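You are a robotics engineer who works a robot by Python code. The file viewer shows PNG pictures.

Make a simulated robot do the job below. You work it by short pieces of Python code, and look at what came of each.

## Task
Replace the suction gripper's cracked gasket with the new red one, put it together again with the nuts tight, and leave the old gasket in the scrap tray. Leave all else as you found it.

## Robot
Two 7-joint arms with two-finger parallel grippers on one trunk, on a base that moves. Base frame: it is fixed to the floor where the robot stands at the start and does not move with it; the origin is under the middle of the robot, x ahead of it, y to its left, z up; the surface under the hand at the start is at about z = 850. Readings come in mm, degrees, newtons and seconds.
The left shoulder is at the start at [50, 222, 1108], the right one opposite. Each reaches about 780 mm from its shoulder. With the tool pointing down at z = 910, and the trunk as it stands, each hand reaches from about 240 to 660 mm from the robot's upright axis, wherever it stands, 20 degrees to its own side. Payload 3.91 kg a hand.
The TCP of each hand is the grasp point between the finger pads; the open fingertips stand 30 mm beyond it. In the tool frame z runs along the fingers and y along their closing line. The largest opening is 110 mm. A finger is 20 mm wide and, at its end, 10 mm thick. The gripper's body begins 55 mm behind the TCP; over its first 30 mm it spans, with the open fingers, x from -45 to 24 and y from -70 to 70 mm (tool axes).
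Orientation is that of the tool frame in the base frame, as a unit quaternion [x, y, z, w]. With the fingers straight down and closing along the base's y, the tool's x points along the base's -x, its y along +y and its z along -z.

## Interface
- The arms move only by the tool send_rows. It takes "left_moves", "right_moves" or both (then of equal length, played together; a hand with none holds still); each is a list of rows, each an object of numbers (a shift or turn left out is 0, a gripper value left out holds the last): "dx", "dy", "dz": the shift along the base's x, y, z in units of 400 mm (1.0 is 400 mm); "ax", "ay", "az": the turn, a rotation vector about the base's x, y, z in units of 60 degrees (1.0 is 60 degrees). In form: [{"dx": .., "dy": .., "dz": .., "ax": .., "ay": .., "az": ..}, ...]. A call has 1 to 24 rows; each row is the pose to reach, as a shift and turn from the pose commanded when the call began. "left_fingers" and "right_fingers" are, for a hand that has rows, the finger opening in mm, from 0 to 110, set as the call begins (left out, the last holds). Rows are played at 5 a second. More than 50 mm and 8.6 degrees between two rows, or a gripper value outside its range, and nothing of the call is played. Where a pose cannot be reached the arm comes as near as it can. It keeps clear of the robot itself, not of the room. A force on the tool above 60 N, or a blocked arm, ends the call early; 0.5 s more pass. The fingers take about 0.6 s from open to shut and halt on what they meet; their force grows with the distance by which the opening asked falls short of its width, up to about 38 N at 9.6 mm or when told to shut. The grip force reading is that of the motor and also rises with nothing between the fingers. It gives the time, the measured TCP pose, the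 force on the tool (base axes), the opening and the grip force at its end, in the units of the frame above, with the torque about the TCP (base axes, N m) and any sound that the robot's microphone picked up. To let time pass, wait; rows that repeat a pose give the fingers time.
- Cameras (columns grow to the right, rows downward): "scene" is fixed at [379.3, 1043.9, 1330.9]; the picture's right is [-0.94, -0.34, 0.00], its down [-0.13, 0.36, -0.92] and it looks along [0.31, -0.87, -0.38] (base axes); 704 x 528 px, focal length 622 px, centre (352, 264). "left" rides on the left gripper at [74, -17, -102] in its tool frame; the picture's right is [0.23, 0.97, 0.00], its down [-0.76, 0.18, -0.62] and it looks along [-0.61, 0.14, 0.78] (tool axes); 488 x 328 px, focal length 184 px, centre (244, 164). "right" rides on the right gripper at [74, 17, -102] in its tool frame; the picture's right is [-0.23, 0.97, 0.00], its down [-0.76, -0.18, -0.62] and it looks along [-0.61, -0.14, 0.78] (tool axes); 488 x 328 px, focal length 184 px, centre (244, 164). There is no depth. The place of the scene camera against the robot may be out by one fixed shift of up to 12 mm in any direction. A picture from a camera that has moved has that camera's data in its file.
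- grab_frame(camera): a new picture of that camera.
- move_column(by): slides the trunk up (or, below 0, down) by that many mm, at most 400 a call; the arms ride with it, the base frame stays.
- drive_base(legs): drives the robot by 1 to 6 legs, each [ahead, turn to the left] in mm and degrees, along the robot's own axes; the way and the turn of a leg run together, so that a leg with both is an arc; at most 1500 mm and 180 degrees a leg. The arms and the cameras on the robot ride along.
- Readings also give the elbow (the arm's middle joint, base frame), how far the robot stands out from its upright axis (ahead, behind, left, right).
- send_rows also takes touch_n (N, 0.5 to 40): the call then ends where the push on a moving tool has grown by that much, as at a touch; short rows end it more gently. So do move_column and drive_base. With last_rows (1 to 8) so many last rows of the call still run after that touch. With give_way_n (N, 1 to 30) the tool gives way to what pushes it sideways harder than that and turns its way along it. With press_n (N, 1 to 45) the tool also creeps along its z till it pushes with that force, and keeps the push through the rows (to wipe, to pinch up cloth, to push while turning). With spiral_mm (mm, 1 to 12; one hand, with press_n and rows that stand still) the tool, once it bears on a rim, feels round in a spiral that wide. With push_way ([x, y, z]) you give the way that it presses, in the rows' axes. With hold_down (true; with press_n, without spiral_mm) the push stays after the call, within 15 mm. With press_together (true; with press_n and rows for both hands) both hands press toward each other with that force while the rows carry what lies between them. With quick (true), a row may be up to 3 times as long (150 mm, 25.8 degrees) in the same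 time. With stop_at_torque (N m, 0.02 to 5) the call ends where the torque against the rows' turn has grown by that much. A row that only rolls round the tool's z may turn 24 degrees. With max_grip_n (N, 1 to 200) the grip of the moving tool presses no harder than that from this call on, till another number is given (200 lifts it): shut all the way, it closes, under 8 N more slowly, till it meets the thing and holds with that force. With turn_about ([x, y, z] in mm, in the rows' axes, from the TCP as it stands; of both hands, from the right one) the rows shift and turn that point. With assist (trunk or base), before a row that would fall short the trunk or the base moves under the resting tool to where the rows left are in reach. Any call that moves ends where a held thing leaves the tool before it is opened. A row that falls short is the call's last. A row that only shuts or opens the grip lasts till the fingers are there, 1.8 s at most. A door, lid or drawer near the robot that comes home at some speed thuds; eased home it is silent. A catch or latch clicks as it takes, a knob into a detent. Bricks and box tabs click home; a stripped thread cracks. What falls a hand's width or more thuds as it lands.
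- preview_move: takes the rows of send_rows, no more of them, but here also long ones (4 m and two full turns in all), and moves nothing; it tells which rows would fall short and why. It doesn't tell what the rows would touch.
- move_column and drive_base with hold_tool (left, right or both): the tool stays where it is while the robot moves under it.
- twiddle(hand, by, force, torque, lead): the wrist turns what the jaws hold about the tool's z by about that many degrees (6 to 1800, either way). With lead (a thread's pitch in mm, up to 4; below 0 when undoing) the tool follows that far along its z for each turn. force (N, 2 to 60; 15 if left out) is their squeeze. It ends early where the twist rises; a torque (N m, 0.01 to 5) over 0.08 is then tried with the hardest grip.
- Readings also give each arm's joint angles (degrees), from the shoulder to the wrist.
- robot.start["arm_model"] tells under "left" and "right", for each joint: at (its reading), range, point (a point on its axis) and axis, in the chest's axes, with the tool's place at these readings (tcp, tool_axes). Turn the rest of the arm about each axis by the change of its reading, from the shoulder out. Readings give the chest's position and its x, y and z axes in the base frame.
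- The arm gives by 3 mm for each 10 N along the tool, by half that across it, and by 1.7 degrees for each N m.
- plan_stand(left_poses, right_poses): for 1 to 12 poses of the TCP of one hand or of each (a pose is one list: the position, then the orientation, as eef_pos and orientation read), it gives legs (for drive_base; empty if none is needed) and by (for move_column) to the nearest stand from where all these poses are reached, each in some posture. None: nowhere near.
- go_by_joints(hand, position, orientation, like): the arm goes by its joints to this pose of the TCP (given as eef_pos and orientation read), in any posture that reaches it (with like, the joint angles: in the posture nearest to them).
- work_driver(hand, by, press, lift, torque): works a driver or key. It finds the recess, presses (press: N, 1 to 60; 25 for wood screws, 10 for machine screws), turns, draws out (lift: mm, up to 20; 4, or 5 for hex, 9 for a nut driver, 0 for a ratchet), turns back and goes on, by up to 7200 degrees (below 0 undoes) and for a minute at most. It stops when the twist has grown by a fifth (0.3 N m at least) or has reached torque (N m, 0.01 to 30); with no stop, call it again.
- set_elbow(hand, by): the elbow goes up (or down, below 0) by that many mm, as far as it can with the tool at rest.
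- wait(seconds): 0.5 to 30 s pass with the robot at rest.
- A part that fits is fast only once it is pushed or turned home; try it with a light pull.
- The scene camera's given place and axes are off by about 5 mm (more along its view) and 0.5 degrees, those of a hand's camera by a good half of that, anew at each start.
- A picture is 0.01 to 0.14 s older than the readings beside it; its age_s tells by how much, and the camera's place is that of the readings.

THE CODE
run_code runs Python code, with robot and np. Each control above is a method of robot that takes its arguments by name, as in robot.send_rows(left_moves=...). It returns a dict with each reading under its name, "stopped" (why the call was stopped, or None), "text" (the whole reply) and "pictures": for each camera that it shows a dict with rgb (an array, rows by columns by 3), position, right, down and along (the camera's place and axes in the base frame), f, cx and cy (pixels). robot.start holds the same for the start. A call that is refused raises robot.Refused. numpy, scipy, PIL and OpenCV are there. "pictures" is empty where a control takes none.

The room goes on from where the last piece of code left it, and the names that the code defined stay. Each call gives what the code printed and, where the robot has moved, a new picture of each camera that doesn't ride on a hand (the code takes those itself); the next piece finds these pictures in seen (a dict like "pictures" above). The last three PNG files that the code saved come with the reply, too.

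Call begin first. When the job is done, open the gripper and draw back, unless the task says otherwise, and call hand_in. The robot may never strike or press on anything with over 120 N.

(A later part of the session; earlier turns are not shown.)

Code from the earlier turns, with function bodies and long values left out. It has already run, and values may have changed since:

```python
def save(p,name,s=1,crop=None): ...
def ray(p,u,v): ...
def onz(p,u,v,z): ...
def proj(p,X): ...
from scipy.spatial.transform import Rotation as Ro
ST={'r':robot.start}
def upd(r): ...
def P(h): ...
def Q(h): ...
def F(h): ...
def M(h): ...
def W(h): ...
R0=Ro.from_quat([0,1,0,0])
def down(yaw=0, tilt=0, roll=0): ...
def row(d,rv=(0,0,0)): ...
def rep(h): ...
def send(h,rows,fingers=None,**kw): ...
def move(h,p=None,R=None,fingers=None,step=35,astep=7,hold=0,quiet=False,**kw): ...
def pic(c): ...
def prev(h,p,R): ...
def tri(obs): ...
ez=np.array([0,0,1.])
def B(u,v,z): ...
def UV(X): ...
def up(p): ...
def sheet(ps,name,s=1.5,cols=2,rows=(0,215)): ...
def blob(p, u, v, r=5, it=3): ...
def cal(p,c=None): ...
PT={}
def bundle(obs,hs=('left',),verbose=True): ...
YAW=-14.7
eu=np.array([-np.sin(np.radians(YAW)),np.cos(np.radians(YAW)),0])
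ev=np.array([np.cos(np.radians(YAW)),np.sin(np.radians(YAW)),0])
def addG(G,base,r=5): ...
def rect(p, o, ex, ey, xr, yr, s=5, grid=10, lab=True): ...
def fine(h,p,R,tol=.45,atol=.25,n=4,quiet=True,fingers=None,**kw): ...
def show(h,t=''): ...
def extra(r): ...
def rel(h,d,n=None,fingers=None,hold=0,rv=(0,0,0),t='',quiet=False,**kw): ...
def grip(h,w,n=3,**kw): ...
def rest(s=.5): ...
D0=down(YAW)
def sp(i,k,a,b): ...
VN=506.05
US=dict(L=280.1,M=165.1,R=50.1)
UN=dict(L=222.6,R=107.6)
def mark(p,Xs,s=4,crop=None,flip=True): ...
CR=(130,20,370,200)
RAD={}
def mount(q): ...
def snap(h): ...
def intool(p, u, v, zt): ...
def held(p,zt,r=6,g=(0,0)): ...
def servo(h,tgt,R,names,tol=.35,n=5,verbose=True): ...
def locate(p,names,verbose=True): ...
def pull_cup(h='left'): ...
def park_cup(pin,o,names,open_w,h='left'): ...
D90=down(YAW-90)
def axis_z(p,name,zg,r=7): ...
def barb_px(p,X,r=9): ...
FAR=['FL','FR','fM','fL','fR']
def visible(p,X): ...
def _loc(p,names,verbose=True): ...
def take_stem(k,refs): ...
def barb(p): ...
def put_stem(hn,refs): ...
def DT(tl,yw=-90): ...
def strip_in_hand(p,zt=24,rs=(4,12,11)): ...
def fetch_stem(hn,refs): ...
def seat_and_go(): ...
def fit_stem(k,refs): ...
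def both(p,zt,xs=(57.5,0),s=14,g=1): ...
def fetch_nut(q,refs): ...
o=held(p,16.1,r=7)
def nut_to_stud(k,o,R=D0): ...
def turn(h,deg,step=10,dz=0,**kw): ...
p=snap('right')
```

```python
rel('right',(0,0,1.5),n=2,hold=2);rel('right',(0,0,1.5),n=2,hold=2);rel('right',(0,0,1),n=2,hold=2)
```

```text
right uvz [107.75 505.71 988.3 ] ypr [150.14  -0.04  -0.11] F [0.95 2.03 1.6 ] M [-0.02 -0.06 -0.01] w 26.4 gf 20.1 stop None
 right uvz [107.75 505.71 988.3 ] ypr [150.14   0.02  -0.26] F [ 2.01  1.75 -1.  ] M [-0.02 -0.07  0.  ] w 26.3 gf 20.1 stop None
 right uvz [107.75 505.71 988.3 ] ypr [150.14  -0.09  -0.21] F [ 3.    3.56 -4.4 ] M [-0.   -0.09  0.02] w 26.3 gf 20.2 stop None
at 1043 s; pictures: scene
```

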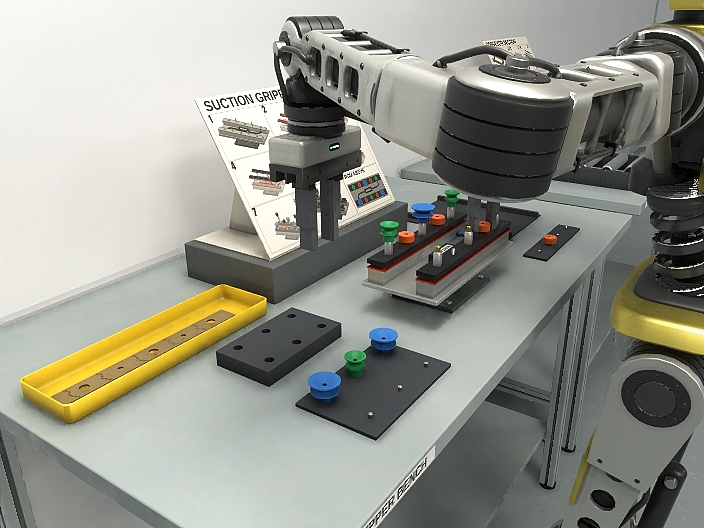

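```python
rel('right',(0,0,-1.5),n=1,hold=1)
grip('right',40)
turn('right',120,step=15)
p=servo('right',B(UN['R']-.1,VN-.3,990),D90,['FR'],tol=.5,n=3); print(axis_z(p,'NR',972.5))
r=upd(robot.twiddle(hand='right',by=900,force=15,lead=1.0)); show('right'); extra(r)
rest();p=snap('right');locate(p,FAR);print(axis_z(p,'NR',970.5))
save(mark(p,[PT['NR']]+[PT[n] for n in FAR],s=3,crop=(60,0,420,200)),'a.png')
```

```text
right uvz [107.75 505.71 988.3 ] ypr [150.29  -0.09  -0.21] F [ 2.2   3.25 -1.5 ] M [-0.   -0.05  0.02] w 26.3 gf 19.7 stop None
grip right uvz [107.85 505.68 988.2 ] ypr [150.29  -0.09  -0.21] F [ 0.84 -0.74 -0.1 ] M [-0.01 -0.01  0.01] w 40.4 gf 0.1 stop None
turn 120 right uvz [107.55 504.94 989.3 ] ypr [-89.68  -0.14   0.18] F [0.97 0.16 0.3 ] M [0.   0.   0.04] w 40.4 gf 0.1 stop None
  seen at [107.03 505.72 989.58] corr [-0.84 -0.39  0.07] [-0.   -0.   -0.04] ['FR'] res 0.06
  servo 1 err [0.47 0.03 0.42] a [ 0.22  0.04 -0.06]
(np.float64(972.45), np.float64(0.14))
 right uvz [108.16 506.84 986.4 ] ypr [-89.68  -0.85   0.35] F [ 0.61 -0.06 -0.2 ] M [0.01 0.03 0.  ] w 42.1 gf 0.0 stop None
  >> fingers rolled: 900.0 | strokes: 7
  seen at [106.93 505.71 986.84] corr [-1.09 -1.37  0.03] [-0.    0.   -0.04] ['FR'] res 0.07
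(np.float64(970.15), np.float64(0.1))
at 1105 s; pictures: scene, a.png
```

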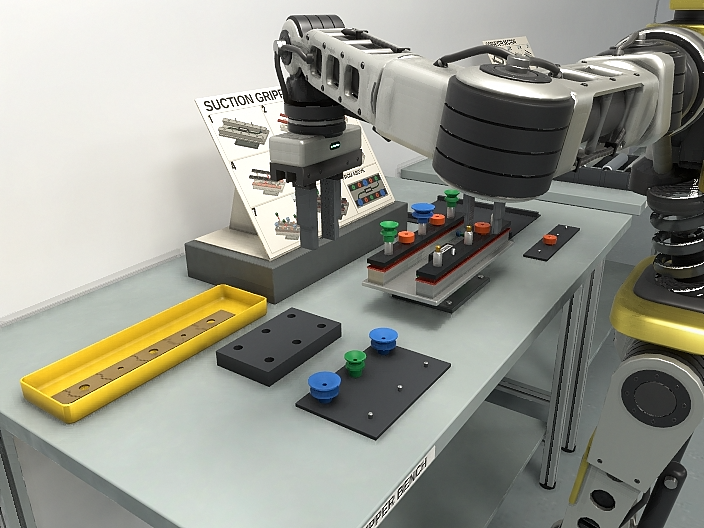

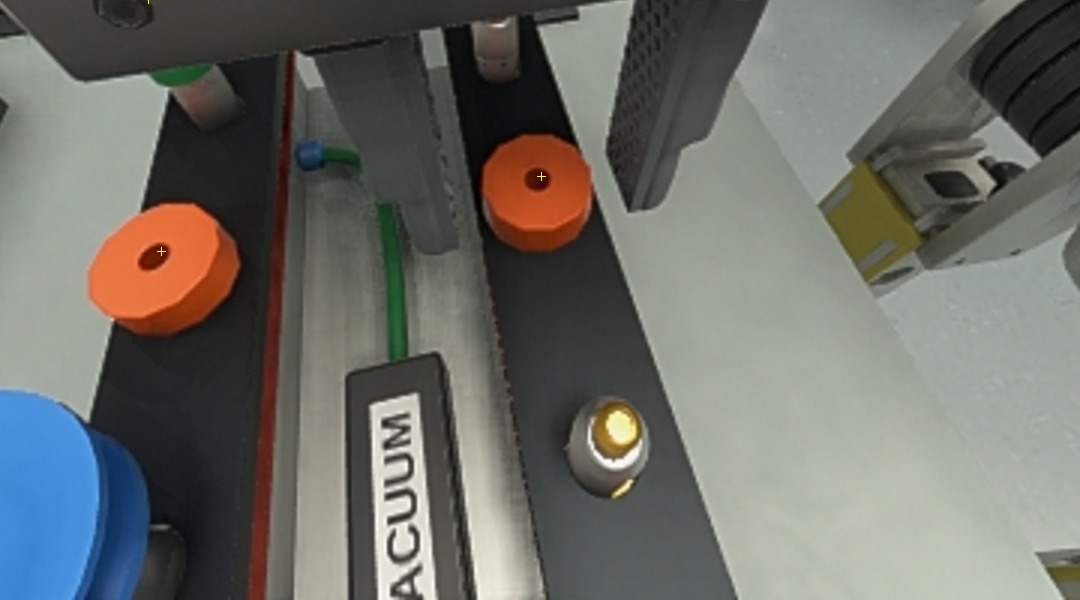

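```python
rel('right',(0,0,60),n=6)
PT['Q2'][2]=876.8
def fetch_nut(q,refs):
    T=PT[q]*[1,1,0]
    move('right',B(*UV(P('right'))[:2],1060),None,quiet=True)
    move('right',T+ez*1060,D0,quiet=True,fingers=42)
    move('right',T+ez*925,D0,quiet=True)
    p=servo('right',T+ez*920,D0,refs,tol=1,n=3)
    r=rel('right',(0,0,-27),n=8,touch_n=4); assert not r['stopped']
    p=servo('right',T+ez*893-eu*.4,D0,refs,tol=.5,n=4)
    grip('right',0,n=6,max_grip_n=25)
    rest();p=snap('right');X=locate(p,refs);zt=X[2]-876.8;o=held(p,zt,r=7);print('held',o)
    rel('right',(0,0,15),n=5,hold=1)
    rest();p=snap('right');o=held(p,zt,r=7);print('held',o)
    return p,o
p,o=fetch_nut('q2',['Q2','q1','q3','q4'])
p=nut_to_stud('L',o,down(YAW-30))
save(mark(p,[B(222.6,VN,959)]+[PT[n] for n in FAR],s=3,crop=(60,0,420,200)),'a.png')
```

```text
right uvz [ 108.87  505.62 1047.3 ] ypr [-89.84  -0.85   0.35] F [-0.07  0.12 -0.6 ] M [-0.02  0.01 -0.01] w 42.1 gf 0.1 stop None
  seen at [-154.57  461.82  919.92] corr [-0.05  0.52  0.17] [-0.03  0.01 -0.01] ['Q2', 'q1', 'q3', 'q4'] res 0.71
  servo 1 err [ 0.33 -0.42  0.08] a [ 0.19 -0.01  0.25]
 right uvz [-154.72  460.85  893.7 ] ypr [-0.23 -0.03 -0.23] F [-1.18  0.62 -0.2 ] M [-0.02 -0.01 -0.01] w 42.1 gf 0.1 stop None
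  seen at [-154.46  461.61  893.51] corr [0.32 1.44 0.05] [-0.04  0.01 -0.01] ['Q2', 'q1', 'q3', 'q4'] res 0.66
  servo 3 err [-0.18 -0.22 -0.51] a [ 0.15 -0.05 -0.16]
grip right uvz [-154.54  459.56  893.3 ] ypr [ 0.11  0.1  -0.13] F [-0.34  0.29  0.  ] M [ 0.02 -0.03  0.01] w 25.3 gf 22.1 stop None
  seen at [-154.58  461.62  893.36] corr [ 0.25  1.43 -0.  ] [-0.03  0.01  0.01] ['Q2', 'q1', 'q3', 'q4'] res 0.95
held [ 1.06  0.46 16.56]
 right uvz [-154.56  459.87  907.5 ] ypr [ 0.11 -0.01 -0.11] F [-0.95 -0.47 -0.8 ] M [-0.01  0.01 -0.01] w 25.3 gf 21.6 stop None
held [ 1.06  0.45 16.56]
  seen at [ 221.72  506.32 1015.37] corr [-0.38 -0.07 -0.04] [-0.    0.   -0.02] ['fL'] res 0.04
  servo 2 err [-0.04  0.42 -0.37] a [ 0.03 -0.02  0.2 ]
 right uvz [220.2  505.57 998.2 ] ypr [-30.22  -0.06   0.15] F [0.12 0.07 0.  ] M [-0.01  0.03 -0.02] w 25.3 gf 22.0 stop None
  seen at [221.36 507.55 996.57] corr [0. 0. 0.] [0. 0. 0.] [] res None
  servo 3 err [ 0.32 -0.81  0.43] a [0.03 0.01 0.25]
 right uvz [222.41 505.72 990.4 ] ypr [-30.22   0.04   0.11] F [ 2.07 -1.16  0.3 ] M [ 0.04  0.05 -0.04] w 25.3 gf 22.2 stop stopped in row 10 (right hand): the force on the tool changed by as much as was asked; the commanded pose now lies on the row's line, as far along as the tool got
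  >> stopped in row 10 (right hand): the force on the tool changed by as much as was asked; the commanded pose now lies on the row's line, as far along as the tool got
  seen at [222.13 506.73 990.14] corr [0. 0. 0.] [0. 0. 0.] [] res None
[221.68 506.74   0.  ]
at 1138 s; pictures: scene, a.png
```

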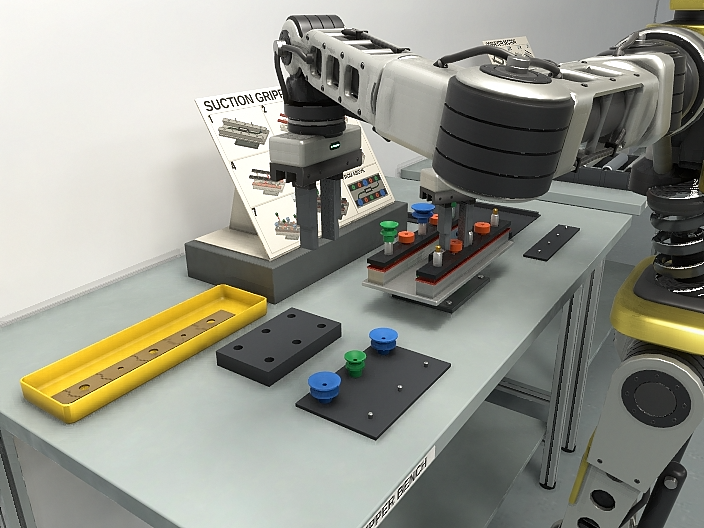

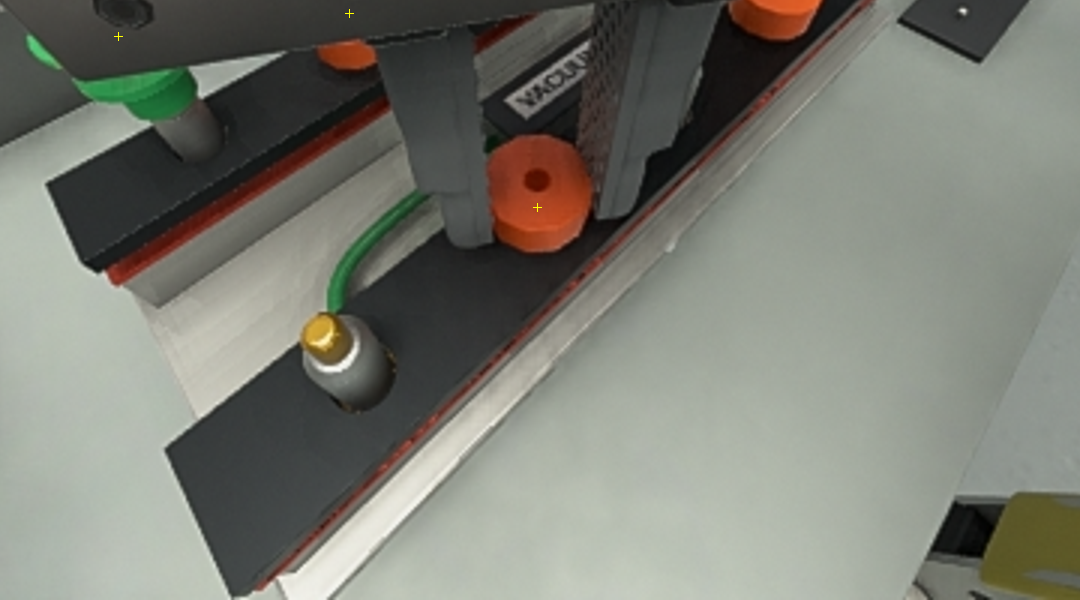

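```python
rel('right',(0.4,-.2,0),n=1)
turn('right',60,press_n=3)
for i in range(3):
    r=turn('right',-80,press_n=4,stop_at_torque=.25)
    if r['stopped']: break
rel('right',(0,0,1.5),n=2,hold=2);rel('right',(0,0,1.5),n=2,hold=2);rel('right',(0,0,1),n=2,hold=2)
```

```text
right uvz [222.41 505.72 990.4 ] ypr [-30.22   0.04   0.11] F [ 2.94 -1.39  0.1 ] M [0.05 0.07 0.  ] w 25.3 gf 22.4 stop None
turn 60 right uvz [223.83 506.79 989.4 ] ypr [29.4  -0.11 -0.01] F [ 3.39 -0.06  4.6 ] M [ 0.06  0.13 -0.34] w 26.6 gf 22.7 stop None
turn -80 right uvz [222.18 506.81 989.2 ] ypr [-49.98  -0.1    0.06] F [ 1.26 -0.33  6.1 ] M [ 0.06 -0.05  0.02] w 26.6 gf 23.0 stop None
turn -80 right uvz [221.94 506.67 988.6 ] ypr [-129.92    0.      0.  ] F [ 2.34 -1.34  2.3 ] M [-0.08 -0.01  0.03] w 26.6 gf 22.6 stop None
turn -80 right uvz [223.39 506.29 987.5 ] ypr [150.03   0.     0.  ] F [ 4.42 -1.68  3.4 ] M [ 0.01 -0.01  0.03] w 26.6 gf 22.7 stop None
 right uvz [223.39 506.29 987.5 ] ypr [149.88  -0.04  -0.11] F [ 2.81 -0.32  1.4 ] M [ 0.05  0.06 -0.03] w 26.6 gf 22.5 stop None
 right uvz [223.39 506.29 987.5 ] ypr [149.88  -0.11   0.04] F [ 4.43 -2.82 -2.5 ] M [0.06 0.09 0.02] w 26.6 gf 23.2 stop None
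 right uvz [223.39 506.29 987.5 ] ypr [149.88  -0.11   0.04] F [ 4.96 -1.2  -3.9 ] M [ 0.02  0.11 -0.01] w 26.6 gf 22.8 stop None
at 1149 s; pictures: scene
```

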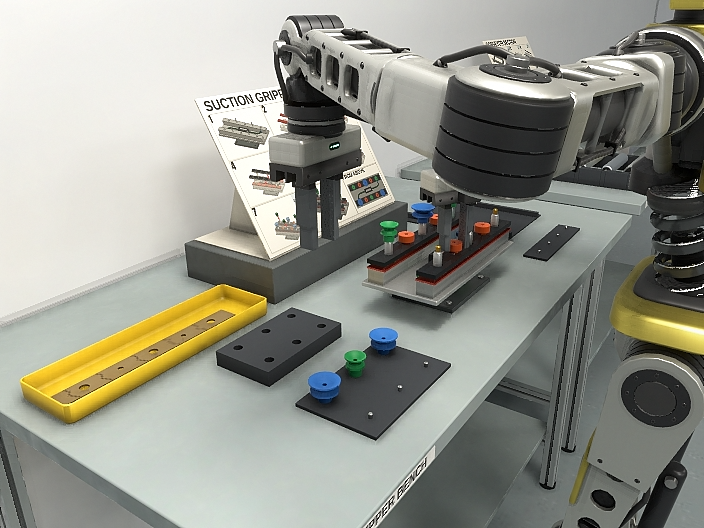

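```python
rel('right',(0.5,0,-1.5),n=1,hold=1)
grip('right',40)
turn('right',120,step=15)
p=servo('right',B(UN['L']-.1,VN-.3,990),D90,['FL'],tol=.5,n=3); print(axis_z(p,'NL',972.5))
r=upd(robot.twiddle(hand='right',by=900,force=15,lead=1.0)); show('right'); extra(r)
rest();p=snap('right');locate(p,FAR);print(axis_z(p,'NL',970.5))
save(mark(p,[PT['NL']]+[PT[n] for n in FAR],s=3,crop=(60,0,420,200)),'a.png')
```

```text
right uvz [223.39 506.29 987.5 ] ypr [149.88  -0.11   0.04] F [ 3.1 -0.4 -2. ] M [0.06 0.02 0.02] w 26.4 gf 23.1 stop None
grip right uvz [221.81 506.6  989.2 ] ypr [149.88  -0.11   0.04] F [1.   0.26 0.1 ] M [-0.07  0.03 -0.01] w 40.3 gf 0.1 stop None
turn 120 right uvz [222.13 507.03 989.6 ] ypr [-90.16  -0.02  -0.16] F [ 0.16 -0.56  0.2 ] M [-0.02 -0.01  0.  ] w 40.3 gf 0.0 stop None
  seen at [222.77 505.59 989.64] corr [-0.79 -0.88  0.02] [-0.    0.   -0.03] ['FL'] res 0.06
  servo 1 err [-0.27  0.16  0.36] a [-0.04 -0.14 -0.1 ]
(np.float64(972.6), np.float64(0.19))
 right uvz [223.36 505.78 988.2 ] ypr [-90.83   0.55  -0.16] F [-0.27 -0.24 -0.5 ] M [-0.02  0.01  0.02] w 40.5 gf 0.0 stop None
  >> fingers rolled: 900.0 | strokes: 7
  seen at [222.43 505.78 988.62] corr [-0.81 -0.44  0.06] [-0.   -0.   -0.04] ['FL'] res 0.06
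(np.float64(970.0), np.float64(0.07))
at 1211 s; pictures: scene, a.png
```

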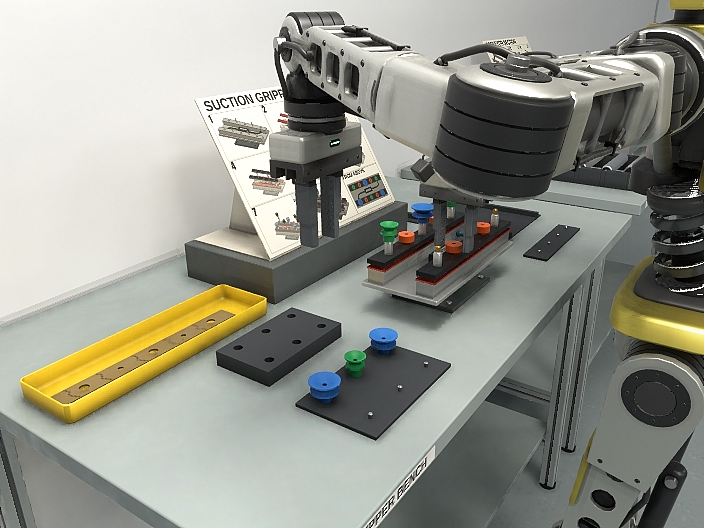

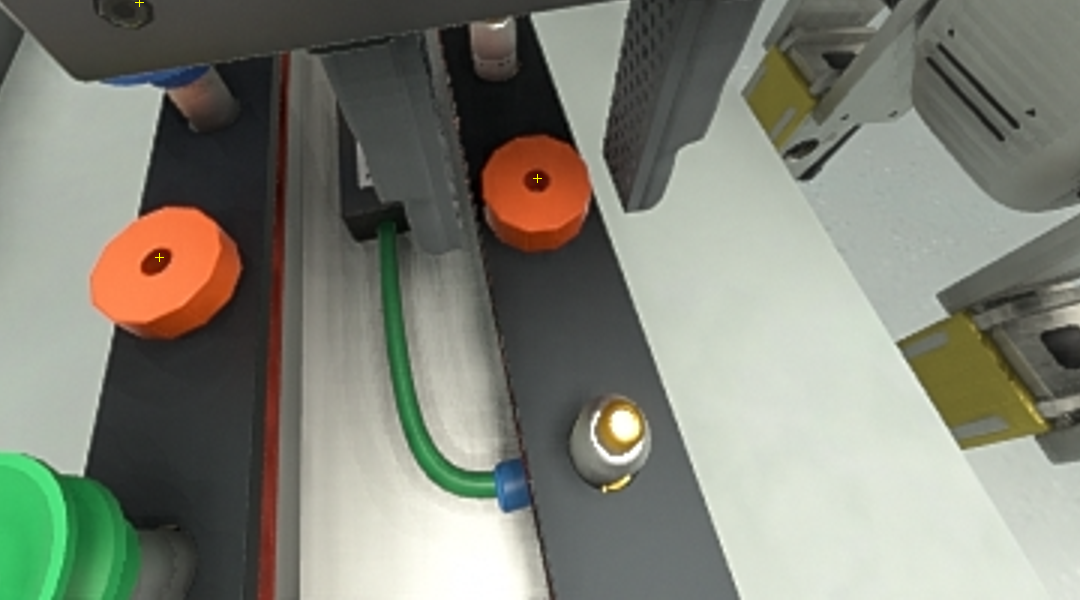

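```python
def regrip(k,yaw,z=986.5):
    grip('right',40,quiet=True)
    cur=(Ro.from_euler('z',-YAW,degrees=True)*Q('right')*R0.inv()).as_euler('ZYX',degrees=True)[0]
    if cur>90: cur-=360
    if abs(-90-cur)>3: turn('right',-90-cur,step=15)
    p=servo('right',B(UN[k]-.1,VN-.3,z),D90,['F'+k],tol=.45,n=4); print('nut top',axis_z(p,'N'+k,970))
    if yaw!=-90: turn('right',yaw+90,step=15)
    grip('right',0,n=4,max_grip_n=200)
def yawof(h='right'):
    y=(Ro.from_euler('z',-YAW,degrees=True)*Q(h)*R0.inv()).as_euler('ZYX',degrees=True)[0]; return y-360 if y>90 else y
def tighten(limit,step=12,ymin=-215):
    while yawof()>ymin:
        r=send('right',[row((0,0,-step/360*(i+1)/2),(0,0,-step*(i+1)/2)) for i in range(2)]+[row((0,0,-step/360),(0,0,-step))]*2)
        print('%7.1f Mz %5.2f'%(yawof(),M('right')[2]),'F',UV(F('right')),'w',W('right'),'gf',r['right_finger_force']); extra(r)
        if M('right')[2]>=limit or r['stopped']: return True
    return False
regrip('L',30)
print(tighten(.28))
```

```text
seen at [222.58 505.76 986.63] corr [-1.23 -1.5   0.04] [-0.    0.   -0.04] ['FL'] res 0.07
  servo 2 err [-0.08 -0.01 -0.13] a [-0.16  0.05 -0.19]
nut top (np.float64(970.05), np.float64(0.07))
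turn 120 right uvz [223.15 506.56 985.6 ] ypr [30.33  0.03 -0.23] F [-0.42 -0.41 -0.5 ] M [ 0.    0.   -0.03] w 40.5 gf 0.0 stop None
grip right uvz [223.22 506.43 985.9 ] ypr [29.87  0.05 -0.34] F [-2.16  1.6   0.3 ] M [-0.04 -0.1   0.03] w 26.6 gf 37.5 stop None
   18.1 Mz  0.04 F [-1.99  2.28  0.1 ] w 26.6 gf 37.7
    6.0 Mz  0.04 F [-1.6   2.18 -0.2 ] w 26.6 gf 37.7
   -5.9 Mz  0.04 F [-3.2   1.98  0.  ] w 26.6 gf 38.1
  -17.7 Mz  0.00 F [-4.25 -0.85  0.1 ] w 26.6 gf 38.1
  -29.9 Mz  0.05 F [-4.38  1.05  0.6 ] w 26.6 gf 38.3
  -41.9 Mz  0.00 F [-1.09 -0.23 -0.7 ] w 26.6 gf 38.1
  -54.0 Mz  0.02 F [0.85 0.09 0.3 ] w 26.6 gf 38.0
  -66.1 Mz  0.01 F [-1.79  2.23  0.  ] w 26.6 gf 38.1
  -78.1 Mz  0.00 F [-2.77  1.66  0.2 ] w 26.6 gf 37.7
  -90.0 Mz  0.04 F [-1.35  3.14  0.3 ] w 26.6 gf 37.9
 -101.8 Mz  0.04 F [-1.89  1.84  0.  ] w 26.6 gf 38.0
 -113.9 Mz  0.06 F [-4.17  2.64  2.5 ] w 26.6 gf 38.2
 -126.3 Mz  0.02 F [-2.77  2.07  1.7 ] w 26.6 gf 37.7
 -138.1 Mz  0.01 F [-2.13  2.52  0.  ] w 26.6 gf 37.7
 -150.1 Mz  0.05 F [-3.56  2.59  0.3 ] w 26.6 gf 38.0
 -162.0 Mz  0.06 F [-1.88  3.08 -0.5 ] w 26.6 gf 38.1
 -174.0 Mz  0.02 F [-2.7   1.12  0.7 ] w 26.6 gf 37.8
 -186.0 Mz  0.04 F [-2.06  1.99 -0.6 ] w 26.6 gf 37.9
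 -197.8 Mz  0.08 F [-2.93  2.22 -0.1 ] w 26.6 gf 37.6
 -209.9 Mz  0.06 F [-2.91  1.9   1.  ] w 26.6 gf 38.2
 -221.9 Mz  0.11 F [-2.97  1.3  -0.1 ] w 26.6 gf 38.4
False
at 1236 s; pictures: scene
```

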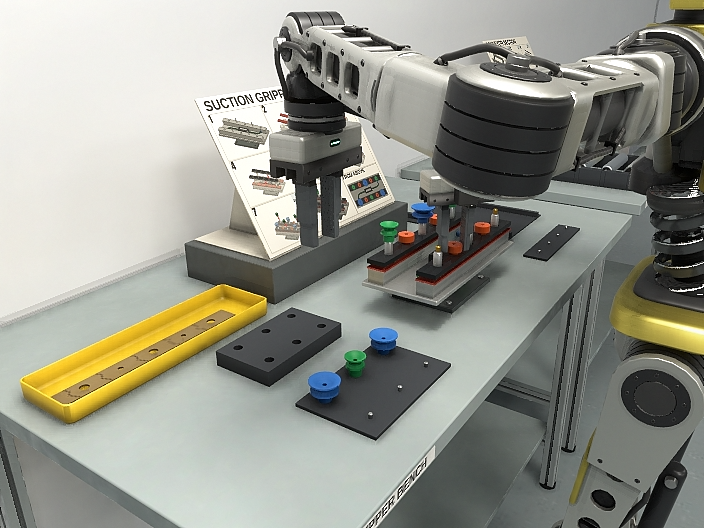

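```python
regrip('L',25)
print(tighten(.33,step=8))
```

```text
turn 131 right uvz [224.05 505.28 985.4 ] ypr [-89.84   0.34   0.12] F [ 0.   0.  -0.3] M [-0.01 -0.01  0.03] w 40.6 gf 0.0 stop None
  seen at [222.43 505.53 986.96] corr [-1.37 -0.8   0.08] [-0.   -0.   -0.05] ['FL'] res 0.08
  servo 2 err [ 0.07  0.22 -0.46] a [ 0.32 -0.15 -0.31]
nut top (np.float64(969.35), np.float64(0.28))
turn 115 right uvz [223.37 506.6  986.6 ] ypr [25.48  0.    0.  ] F [-1.11  0.09 -0.1 ] M [ 0.01  0.02 -0.01] w 40.6 gf 0.0 stop None
grip right uvz [222.52 506.93 987.5 ] ypr [25.03 -0.1  -0.12] F [-1.17  1.44  0.1 ] M [-0.07 -0.03  0.02] w 25.7 gf 38.2 stop None
   17.3 Mz  0.09 F [-0.28  0.9   3.4 ] w 25.7 gf 37.6
    9.0 Mz  0.06 F [-0.88  1.37  2.6 ] w 25.3 gf 38.1
    1.4 Mz  0.06 F [-1.26 -1.63  1.3 ] w 25.2 gf 37.8
   -6.7 Mz  0.13 F [-2.86  0.54  0.4 ] w 25.2 gf 38.0
  -15.0 Mz  0.11 F [-2.35  0.1   0.6 ] w 25.2 gf 37.8
  -22.6 Mz  0.19 F [-0.51  0.03  0.9 ] w 25.2 gf 37.9
  -30.8 Mz  0.09 F [-1.3   2.51  1.7 ] w 25.2 gf 37.9
  -38.7 Mz  0.12 F [-0.74  0.71  2.9 ] w 25.2 gf 37.7
  -46.7 Mz  0.12 F [-0.09  0.85  3.5 ] w 25.2 gf 37.9
  -54.5 Mz  0.20 F [-0.48  0.54 -0.3 ] w 25.2 gf 38.1
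  -62.5 Mz  0.22 F [2.27 3.13 0.  ] w 25.2 gf 38.1
  -70.5 Mz  0.10 F [2.79 2.37 0.4 ] w 25.2 gf 38.0
  -78.4 Mz  0.25 F [2.5  2.03 0.3 ] w 25.2 gf 38.1
  -86.7 Mz  0.20 F [-0.29  2.45  3.2 ] w 25.2 gf 38.1
  -94.5 Mz  0.16 F [1.13 1.15 2.7 ] w 25.2 gf 37.9
 -102.5 Mz  0.20 F [3.29 3.48 0.1 ] w 25.2 gf 38.1
 -110.5 Mz  0.23 F [0.86 2.88 0.  ] w 25.2 gf 37.8
 -118.5 Mz  0.23 F [1.5  3.74 0.4 ] w 25.2 gf 38.3
 -126.4 Mz  0.24 F [-0.33  0.71 -0.4 ] w 25.2 gf 38.0
 -134.4 Mz  0.26 F [-1.97  1.96  0.4 ] w 24.9 gf 38.2
 -142.6 Mz  0.28 F [-1.17  3.82 -0.7 ] w 24.9 gf 38.2
 -150.4 Mz  0.29 F [ 0.81  2.68 -0.6 ] w 24.9 gf 38.2
 -158.4 Mz  0.29 F [-1.11  4.43  0.1 ] w 24.9 gf 38.1
 -166.2 Mz  0.32 F [-1.92  1.33  0.9 ] w 24.9 gf 38.1
 -174.4 Mz  0.28 F [-2.81  2.29  0.5 ] w 24.9 gf 38.1
 -181.5 Mz  0.70 F [-2.14  1.29 -0.7 ] w 25.5 gf 38.1
True
at 1269 s; pictures: scene
```

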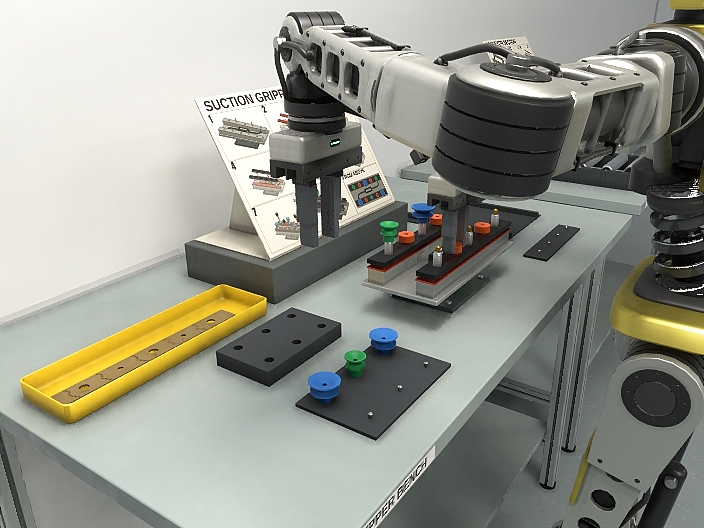

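```python
def nut_angle(p,k,z=969.2):
    # phase of the 12-sided outline of the nut's top, in degrees of the bench frame
    q=dict(p);q.update({a:p['fix'][a] for a in('position','right','down','along')});q['h']='scene'
    return rect(q,B(UN[k],VN,z),-eu,ev,(-18,18),(-18,18),10,grid=0)
for i in range(3):
    r=turn('right',-2.5,step=1.25)
rest();show('right')
```

```text
turn -2 right uvz [221.45 504.83 985.3 ] ypr [175.81   0.17   0.32] F [-1.96  0.41  1.3 ] M [-0.04  0.03  0.65] w 25.8 gf 37.5 stop None
turn -2 right uvz [221.45 504.42 985.3 ] ypr [173.14  -0.11   0.02] F [-0.8   0.11  0.5 ] M [-0.01  0.02  0.58] w 26.4 gf 38.0 stop None
turn -2 right uvz [221.45 504.83 985.3 ] ypr [170.69  -0.22   0.05] F [-2.34 -1.04 -0.6 ] M [ 0.05 -0.13  0.51] w 26.5 gf 37.9 stop None
 right uvz [221.48 504.93 985.3 ] ypr [170.57  -0.22   0.05] F [-2.39 -1.23 -0.2 ] M [ 0.01 -0.04  0.47] w 26.5 gf 37.9 stop None
at 1272 s; pictures: scene
```

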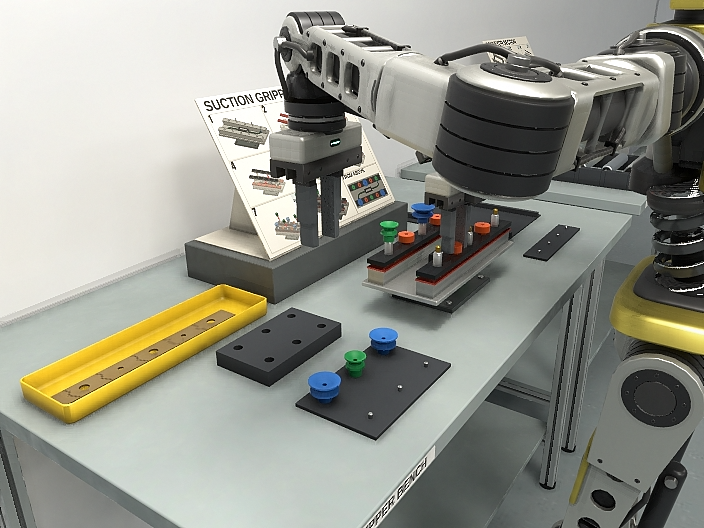

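```python
grip('right',40,quiet=True)
turn('right',-90-yawof(),step=15)
p=servo('right',B(UN['L']-.1,VN-.3,987),D90,['FL'],tol=.6,n=3); print('nut top',axis_z(p,'NL',970)); PNL=p
rel('right',(0,0,50),n=5)
move('right',B(UN['R'],VN,1037),D90,quiet=True)
move('right',B(UN['R'],VN,1015),D90,quiet=True,hold=1)
r=rel('right',(-1,0,-28),n=6,touch_n=5); assert not r['stopped']
regrip('R',30)
print(tighten(.4,step=15))
```

```text
turn 100 right uvz [224.01 505.5  986.1 ] ypr [-89.68  -0.21   0.27] F [-0.41  0.   -0.1 ] M [ 0.01  0.04 -0.01] w 40.2 gf 0.0 stop None
  seen at [222.26 505.46 986.89] corr [-1.29 -1.7   0.04] [-0.    0.   -0.04] ['FL'] res 0.07
  servo 1 err [0.24 0.29 0.11] a [-0.06  0.04 -0.11]
nut top (np.float64(968.9), np.float64(0.38))
 right uvz [ 223.86  505.33 1036.7 ] ypr [-89.84   0.09   0.07] F [-0.49 -0.29 -0.8 ] M [0.02 0.01 0.  ] w 40.2 gf 0.1 stop None
 right uvz [106.08 505.63 985.6 ] ypr [-90.32  -0.04  -0.32] F [ 0.9   0.28 -0.5 ] M [ 0.   -0.03  0.02] w 40.2 gf 0.0 stop None
  seen at [107.4  505.76 987.17] corr [-0.81 -0.44  0.06] [-0.   -0.   -0.04] ['FR'] res 0.06
  servo 2 err [ 0.1  -0.01 -0.67] a [ 0.24 -0.05  0.02]
nut top (np.float64(969.85), np.float64(0.02))
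turn 120 right uvz [108.42 506.67 987.9 ] ypr [29.99 -0.13  0.1 ] F [-0.02  0.32 -0.2 ] M [ 0.02 -0.01  0.02] w 40.2 gf 0.1 stop None
grip right uvz [110.07 507.07 987.3 ] ypr [29.76 -0.21 -0.14] F [-2.33  2.16  0.2 ] M [ 0.02 -0.06 -0.02] w 25.5 gf 37.3 stop None
   14.7 Mz  0.05 F [-1.15  3.51  0.1 ] w 25.2 gf 37.8
   -0.1 Mz  0.02 F [-1.26  2.29 -0.3 ] w 25.1 gf 37.5
  -15.2 Mz  0.04 F [-2.35  4.44  0.1 ] w 25.1 gf 37.8
  -30.2 Mz  0.06 F [-2.95  2.53  0.  ] w 25.1 gf 37.7
  -45.2 Mz  0.04 F [-4.07  2.21  0.7 ] w 25.1 gf 38.2
  -60.0 Mz  0.03 F [-2.51  1.48 -0.4 ] w 25.1 gf 38.0
  -75.1 Mz  0.02 F [-3.55 -0.93  0.3 ] w 25.1 gf 37.3
  -90.3 Mz  0.03 F [-6.63 -0.84  0.5 ] w 25.4 gf 38.1
 -105.3 Mz  0.04 F [-4.45 -1.21  1.3 ] w 25.4 gf 38.0
 -119.9 Mz -0.01 F [-3.59 -2.26 -0.2 ] w 25.4 gf 38.4
 -134.9 Mz  0.01 F [-3.17 -1.86  0.6 ] w 25.4 gf 38.4
 -150.0 Mz  0.03 F [-4.37 -2.47  0.8 ] w 25.4 gf 38.0
 -165.3 Mz -0.04 F [-2.74 -1.76  1.1 ] w 25.4 gf 38.2
 -180.1 Mz  0.02 F [-5.07 -1.98 -0.7 ] w 25.4 gf 38.0
 -195.1 Mz  0.04 F [-1.96 -1.55 -0.8 ] w 25.4 gf 37.5
 -210.2 Mz  0.00 F [-0.39 -2.69  0.6 ] w 25.4 gf 38.1
 -224.9 Mz  0.03 F [-0.3  -2.71  0.2 ] w 25.4 gf 37.8
False
at 1304 s; pictures: scene
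```

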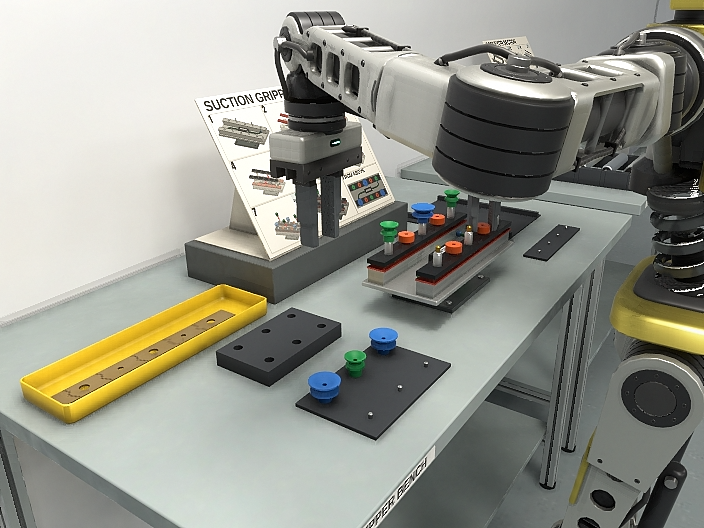

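```python
regrip('R',45)
print(tighten(.42,step=8))
```

```text
turn 135 right uvz [108.13 506.34 986.7 ] ypr [-89.84  -0.18  -0.14] F [0.03 0.51 0.3 ] M [ 0.01 -0.03  0.05] w 40.1 gf 0.1 stop None
  seen at [107.52 506.07 986.3 ] corr [-0.78 -1.47 -0.02] [-0.    0.   -0.03] ['FR'] res 0.05
  servo 2 err [-0.02 -0.32  0.2 ] a [ 0.06 -0.12 -0.04]
nut top (np.float64(969.45), np.float64(0.08))
turn 135 right uvz [109.48 505.57 985.5 ] ypr [44.97 -0.17  0.19] F [-0.53 -0.07  0.6 ] M [-0.02  0.01 -0.03] w 40.1 gf 0.1 stop None
grip right uvz [109.09 506.08 985.5 ] ypr [44.83 -0.25  0.05] F [-2.27  1.21  0.9 ] M [-0.05 -0.03  0.06] w 25.2 gf 38.4 stop None
   37.1 Mz  0.02 F [-3.53  1.13  0.7 ] w 25.2 gf 37.9
   29.1 Mz  0.01 F [-0.33  1.12 -0.1 ] w 25.2 gf 38.0
   21.1 Mz  0.05 F [ 0.51 -0.03 -0.4 ] w 25.2 gf 37.9
   13.0 Mz -0.01 F [-0.37 -0.63  0.  ] w 25.2 gf 37.7
    5.1 Mz  0.06 F [-1.93  3.3   0.4 ] w 25.2 gf 37.5
   -3.0 Mz  0.06 F [-3.33  1.08  1.2 ] w 25.2 gf 38.0
  -10.8 Mz  0.09 F [-3.07  1.32 -0.7 ] w 25.2 gf 37.9
  -18.9 Mz  0.12 F [-2.6   1.92  0.7 ] w 25.2 gf 37.7
  -26.9 Mz  0.08 F [-2.62  1.83 -0.5 ] w 25.2 gf 37.4
  -34.8 Mz  0.10 F [ 0.35  0.53 -0.4 ] w 25.2 gf 38.2
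  -43.3 Mz  0.08 F [-3.28  1.28 -1.1 ] w 25.2 gf 37.7
  -50.8 Mz  0.14 F [-3.79 -0.25 -0.3 ] w 25.2 gf 38.0
  -59.2 Mz  0.14 F [-3.28 -0.69  0.3 ] w 25.2 gf 38.1
  -66.8 Mz  0.13 F [-4.45 -0.8   0.1 ] w 25.0 gf 37.8
  -75.0 Mz  0.14 F [-4.42 -0.7  -0.2 ] w 25.0 gf 38.1
  -82.8 Mz  0.14 F [-2.5  -0.48 -0.9 ] w 25.0 gf 37.6
  -90.7 Mz  0.12 F [-4.18 -0.97 -0.3 ] w 25.0 gf 38.2
  -98.6 Mz  0.12 F [-5.08 -0.84  0.3 ] w 25.0 gf 38.3
 -106.6 Mz  0.21 F [-4.76 -0.82 -0.3 ] w 25.0 gf 37.7
 -114.7 Mz  0.22 F [-5.07 -0.01  0.6 ] w 25.0 gf 37.8
 -122.5 Mz  0.20 F [-3.32 -0.06  0.2 ] w 25.0 gf 37.9
 -130.6 Mz  0.23 F [-3.94 -0.83  0.8 ] w 25.0 gf 38.1
 -138.5 Mz  0.17 F [-4.56 -2.01  1.  ] w 25.0 gf 38.4
 -146.8 Mz  0.24 F [-3.96 -0.92  0.  ] w 25.0 gf 37.7
 -154.5 Mz  0.28 F [-4.16 -1.29  1.2 ] w 25.0 gf 37.7
 -162.4 Mz  0.21 F [-3.87 -0.95 -0.7 ] w 25.0 gf 37.6
 -170.2 Mz  0.42 F [-3.2  -2.36  0.6 ] w 25.0 gf 37.9
True
at 1338 s; pictures: scene
```

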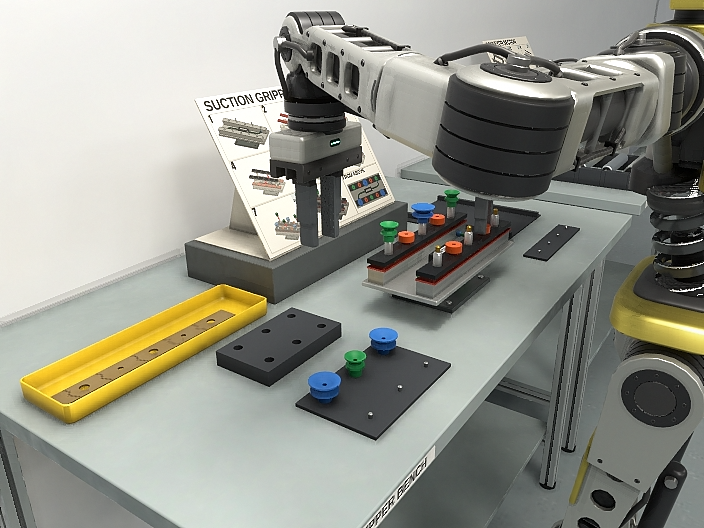

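```python
for i in range(10):
    r=turn('right',-2.5,step=1.25)
    if W('right')>25.9: break
```

```text
turn -2 right uvz [107.54 506.08 986.3 ] ypr [-173.21   -0.35   -0.09] F [-2.77 -2.68 -0.2 ] M [-0.03  0.01  0.25] w 25.0 gf 37.2 stop None
turn -2 right uvz [107.54 506.08 986.3 ] ypr [-175.4    -0.46    0.04] F [-1.8  -2.94 -0.4 ] M [0.01 0.02 0.27] w 25.0 gf 38.2 stop None
turn -2 right uvz [107.64 506.05 986.3 ] ypr [-178.16   -0.33    0.15] F [-3.11 -2.39  0.4 ] M [-0.03  0.19  0.26] w 25.0 gf 37.9 stop None
turn -2 right uvz [107.64 506.05 986.3 ] ypr [179.53  -0.34   0.05] F [-3.33 -2.85  0.4 ] M [-0.06  0.08  0.26] w 25.0 gf 37.6 stop None
turn -2 right uvz [107.64 506.05 986.3 ] ypr [176.87  -0.36  -0.06] F [-2.21 -2.11  0.6 ] M [-0.03  0.09  0.32] w 25.0 gf 37.4 stop None
turn -2 right uvz [107.64 506.05 986.3 ] ypr [174.66  -0.47  -0.03] F [-3.66 -2.14  0.8 ] M [0.   0.04 0.29] w 25.0 gf 38.0 stop None
turn -2 right uvz [107.73 506.02 986.3 ] ypr [171.97  -0.22   0.05] F [-1.65 -1.95  0.2 ] M [-0.04  0.09  0.26] w 25.0 gf 37.7 stop None
turn -2 right uvz [107.73 506.02 986.3 ] ypr [169.41  -0.36  -0.04] F [-1.86 -3.13 -0.8 ] M [-0.05  0.06  0.37] w 25.0 gf 38.8 stop None
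turn -2 right uvz [107.73 506.02 986.3 ] ypr [166.93  -0.42  -0.25] F [-1.76 -1.19  0.8 ] M [ 0.04 -0.    0.33] w 25.0 gf 38.2 stop None
turn -2 right uvz [107.83 506.   986.3 ] ypr [164.32  -0.11   0.03] F [-4.8  -1.74  0.3 ] M [-0.06  0.07  0.38] w 25.0 gf 38.5 stop None
at 1347 s; pictures: scene
```

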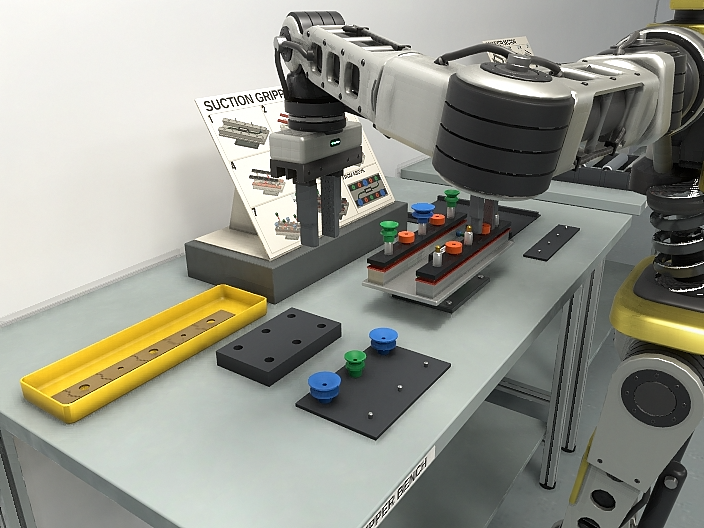

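```python
for i in range(12):
    r=turn('right',-3,step=1.5)
    if W('right')>25.9: break
print(ST['r']['right_joint angles'])
```

```text
turn -3 right uvz [107.83 506.   986.3 ] ypr [161.57  -0.11   0.03] F [-2.81 -2.05  1.4 ] M [-0.01  0.02  0.3 ] w 25.0 gf 37.9 stop None
turn -3 right uvz [107.83 506.   986.3 ] ypr [158.7   -0.22   0.07] F [-2.74 -2.18 -1.2 ] M [-0.09  0.09  0.38] w 25.0 gf 38.7 stop None
turn -3 right uvz [107.83 506.   986.3 ] ypr [155.65  -0.15  -0.07] F [-2.33 -2.59  0.1 ] M [-0.04  0.1   0.35] w 25.0 gf 38.4 stop None
turn -3 right uvz [107.83 506.   986.3 ] ypr [152.86  -0.08  -0.21] F [-1.47 -1.68  0.5 ] M [-0.02  0.03  0.36] w 25.0 gf 38.3 stop None
turn -3 right uvz [107.95 506.07 986.3 ] ypr [149.67  -0.09  -0.21] F [-2.7  -2.81  0.5 ] M [-0.08  0.    0.38] w 25.0 gf 37.9 stop None
turn -3 right uvz [107.95 506.07 986.3 ] ypr [146.8   -0.05  -0.1 ] F [-2.12 -2.55  0.1 ] M [-0.13  0.1   0.41] w 25.0 gf 37.8 stop None
turn -3 right uvz [107.95 506.07 986.3 ] ypr [144.03  -0.05  -0.1 ] F [-1.71 -3.38  1.5 ] M [-0.12  0.07  0.49] w 25.0 gf 37.6 stop None
turn -3 right uvz [107.72 505.2  985.4 ] ypr [140.7    0.05   0.1 ] F [-1.68 -2.45 -0.3 ] M [ 0.02 -0.04  0.41] w 25.0 gf 37.8 stop None
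turn -3 right uvz [107.75 505.3  985.4 ] ypr [137.83   0.     0.  ] F [-2.47 -1.94  0.9 ] M [ 0.04 -0.05  0.44] w 25.0 gf 37.9 stop None
turn -3 right uvz [107.54 505.66 985.4 ] ypr [135.37   0.06   0.1 ] F [-3.18 -2.68 -0.3 ] M [-0.06 -0.02  0.78] w 25.5 gf 37.5 stop None
turn -3 right uvz [107.51 505.57 985.4 ] ypr [132.03  -0.26   0.02] F [-0.02  0.32 -0.7 ] M [ 0.04 -0.01  0.65] w 26.0 gf 37.9 stop None
[71.2, 27.2, -84.7, 120.2, -106.0, 95.1, 139.3]
at 1357 s; pictures: scene
```

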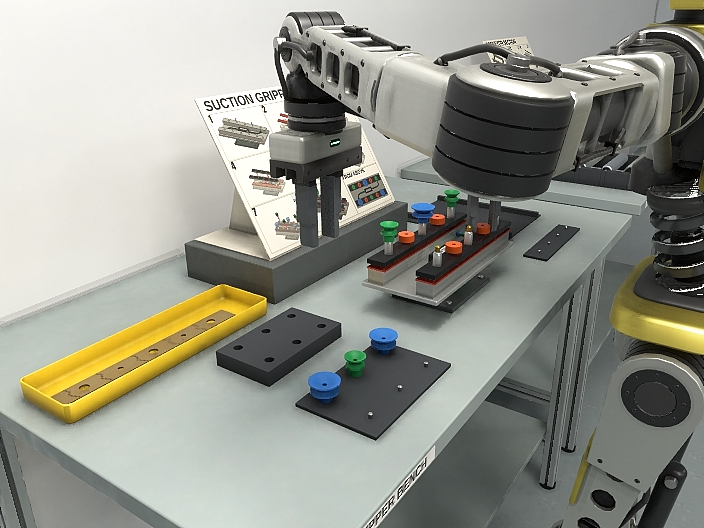

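```python
def hop(k_from,k_to):
    grip('right',40,quiet=True)
    turn('right',-90-yawof(),step=15)
    p=servo('right',B(UN[k_from]-.1,VN-.3,987),D90,['F'+k_from],tol=.6,n=3); print('nut top',axis_z(p,'N'+k_from,970))
    rel('right',(0,0,50),n=5,quiet=True)
    if k_to is None: return p
    move('right',B(UN[k_to],VN,1037),D90,quiet=True)
    move('right',B(UN[k_to],VN,1015),D90,quiet=True,hold=1)
    r=rel('right',(0,0,-28),n=6,touch_n=5); assert not r['stopped']
    return p
PNR=hop('R','L')
regrip('L',-40)
for i in range(25):
    r=turn('right',-3,step=1.5)
    if W('right')>25.9 and i>1: break
```

```text
turn 139 right uvz [108.05 505.63 986.5 ] ypr [-89.93   0.07  -0.09] F [ 0.14 -0.24 -0.4 ] M [-0.01  0.01  0.06] w 40.0 gf 0.0 stop None
  seen at [107.69 505.59 986.54] corr [-0.2  -0.52 -0.06] [ 0.    0.01 -0.01] ['FR'] res 0.04
  servo 0 err [-0.19  0.16  0.46] a [ 0.03 -0.12  0.1 ]
nut top (np.float64(969.1), np.float64(0.17))
 right uvz [221.21 509.03 985.3 ] ypr [-89.52   0.11   0.23] F [-0.19  0.46  0.6 ] M [-0.01  0.04 -0.01] w 40.0 gf 0.2 stop None
  seen at [222.16 505.63 986.86] corr [-1.04 -0.77  0.05] [-0.   -0.   -0.04] ['FL'] res 0.07
  servo 1 err [ 0.34  0.12 -0.36] a [-0.09  0.3  -0.35]
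nut top (np.float64(968.75), np.float64(0.86))
turn 50 right uvz [223.49 505.12 986.4 ] ypr [-39.81  -0.26   0.  ] F [ 0.07 -0.53  0.3 ] M [ 0.    0.   -0.01] w 40.0 gf 0.0 stop None
grip right uvz [223.69 505.48 986.4 ] ypr [-39.66  -0.26   0.  ] F [0.61 0.36 0.2 ] M [ 0.01 -0.01  0.02] w 25.2 gf 38.3 stop None
turn -3 right uvz [224.03 505.19 986.4 ] ypr [-41.92  -0.31  -0.09] F [-1.99  2.28 -0.1 ] M [-0.01 -0.04  0.58] w 25.2 gf 38.1 stop None
turn -3 right uvz [224.65 504.4  987.  ] ypr [-44.63  -0.41  -0.03] F [-1.53 -2.29 -0.2 ] M [-0.01 -0.02  0.72] w 25.5 gf 38.0 stop None
turn -3 right uvz [224.77 504.47 987.  ] ypr [-47.72  -0.26   0.02] F [-0.15 -0.17 -0.7 ] M [ 0.03 -0.03  0.65] w 25.7 gf 38.1 stop None
turn -3 right uvz [224.89 504.55 987.  ] ypr [-50.96  -0.35   0.09] F [-2.51 -1.3   0.5 ] M [-0.07  0.04  0.57] w 26.1 gf 38.2 stop None
at 1375 s; pictures: scene
```

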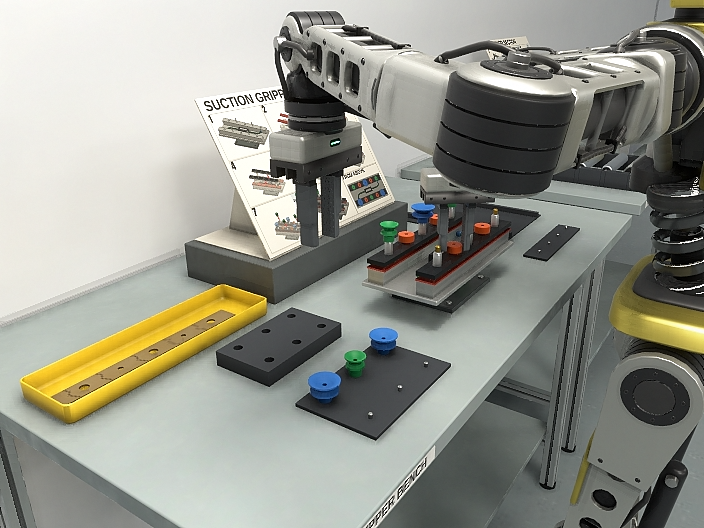

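```python
PNL=hop('L',None)
move('right',B(222,506,1070),D90,quiet=True)
move('right',B(-220,540,1090),down(YAW-30),quiet=True)
for k in '456': PT['C'+k]=PT['p'+k]*[1,1,0]+ez*881.3
RAD['C']=3
def fetch_cup(pin,wopen,refs):
    T=PT[pin]*[1,1,0]
    move('left',B(*UV(P('left'))[:2],1065),D0,quiet=True)
    move('left',T+ez*1065,D0,quiet=True,fingers=wopen); move('left',T+ez*935,D0,quiet=True)
    p=servo('left',T+ez*930,D0,refs,tol=.9,n=3)
    r=rel('left',(0,0,-33),n=8,touch_n=3); assert not r['stopped']
    for i in range(4):
        rest();p=snap('left');o=held(p,15.5)
        e=D0.apply([o[0],o[1],0]); e[2]=896.8-p['tp'][2]
        if np.hypot(*o[:2])<.6 and abs(e[2])<1.2: break
        send('left',[row(e*.9)]*2)
    grip('left',0,n=6,max_grip_n=28)
    rest();p=snap('left');X=locate(p,refs);zt=X[2]-881.3;print('held',held(p,zt))
    rel('left',(0,0,16),n=6,hold=1)
    rest();p=snap('left');o=held(p,zt);print('held',o)
    return p,o
def cup_to_stem(k,o,refs):
    T=B(US[k],VN,0)-D0.apply([o[0],o[1],0])
    move('left',B(*UV(P('left'))[:2],1075),D0,quiet=True)
    move('left',T+ez*1075,D0,quiet=True); move('left',T+ez*1035,D0,quiet=True)
    p=servo('left',T+ez*1028,D0,refs,tol=.45,n=5); print(UV(T))
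    return p
PT['NL'][2]=969.1;PT['NR'][2]=969.2
p,o=fetch_cup('p6',58,['p1','p2','p3'])
q=cup_to_stem('R',o,FAR+['NR','NL'])
save(np.hstack([mark(x,[B(US['R'],VN,984)],s=3,crop=CR) for x in (p,q)]),'a.png')
```

```text
turn -37 right uvz [223.89 505.84 988.1 ] ypr [-90.09  -0.23   0.11] F [-0.08 -0.29 -0.5 ] M [0.   0.   0.01] w 40.0 gf 0.0 stop None
  seen at [222.92 506.01 987.78] corr [-0.92 -0.91  0.04] [-0.    0.   -0.04] ['FL'] res 0.06
  servo 1 err [-0.42 -0.26 -0.78] a [ 0.28  0.06 -0.14]
nut top (np.float64(969.4), np.float64(0.02))
  seen at [567.66 515.5  929.99] corr [ 0.37 -0.64  0.01] [ 0.01  0.01 -0.01] ['p3'] res 0.04
  servo 1 err [-0.42  0.48  0.01] a [ 0.09 -0.11  0.01]
 left uvz [566.98 516.32 897.1 ] ypr [-0.    0.1  -0.13] F [-1.01  0.47 -0.5 ] M [-0.   -0.04 -0.02] w 57.7 gf 0.1 stop None
grip left uvz [567.42 514.86 898.6 ] ypr [-0.    0.11 -0.01] F [0.35 0.53 0.6 ] M [-0.   -0.01  0.02] w 40.3 gf 25.3 stop None
  seen at [567.5  515.45 898.12] corr [ 0.13 -0.07  0.  ] [ 0.    0.   -0.01] ['p3'] res 0.01
held [-0.75 -0.16 16.82]
 left uvz [567.83 516.41 911.  ] ypr [-0.    0.11 -0.01] F [-0.35 -0.53 -0.1 ] M [0.06 0.02 0.02] w 40.3 gf 25.7 stop None
held [-0.84 -0.12 16.82]
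  seen at [  50.17  504.9  1028.64] corr [-0.55  0.52 -0.42] [-0.07  0.02 -0.08] ['FL', 'NR', 'NL'] res 0.13
  servo 1 err [ 0.05  0.31 -0.64] a [0.01 0.17 0.02]
[ 50.22 505.21   0.  ]
at 1405 s; pictures: scene, a.png
```

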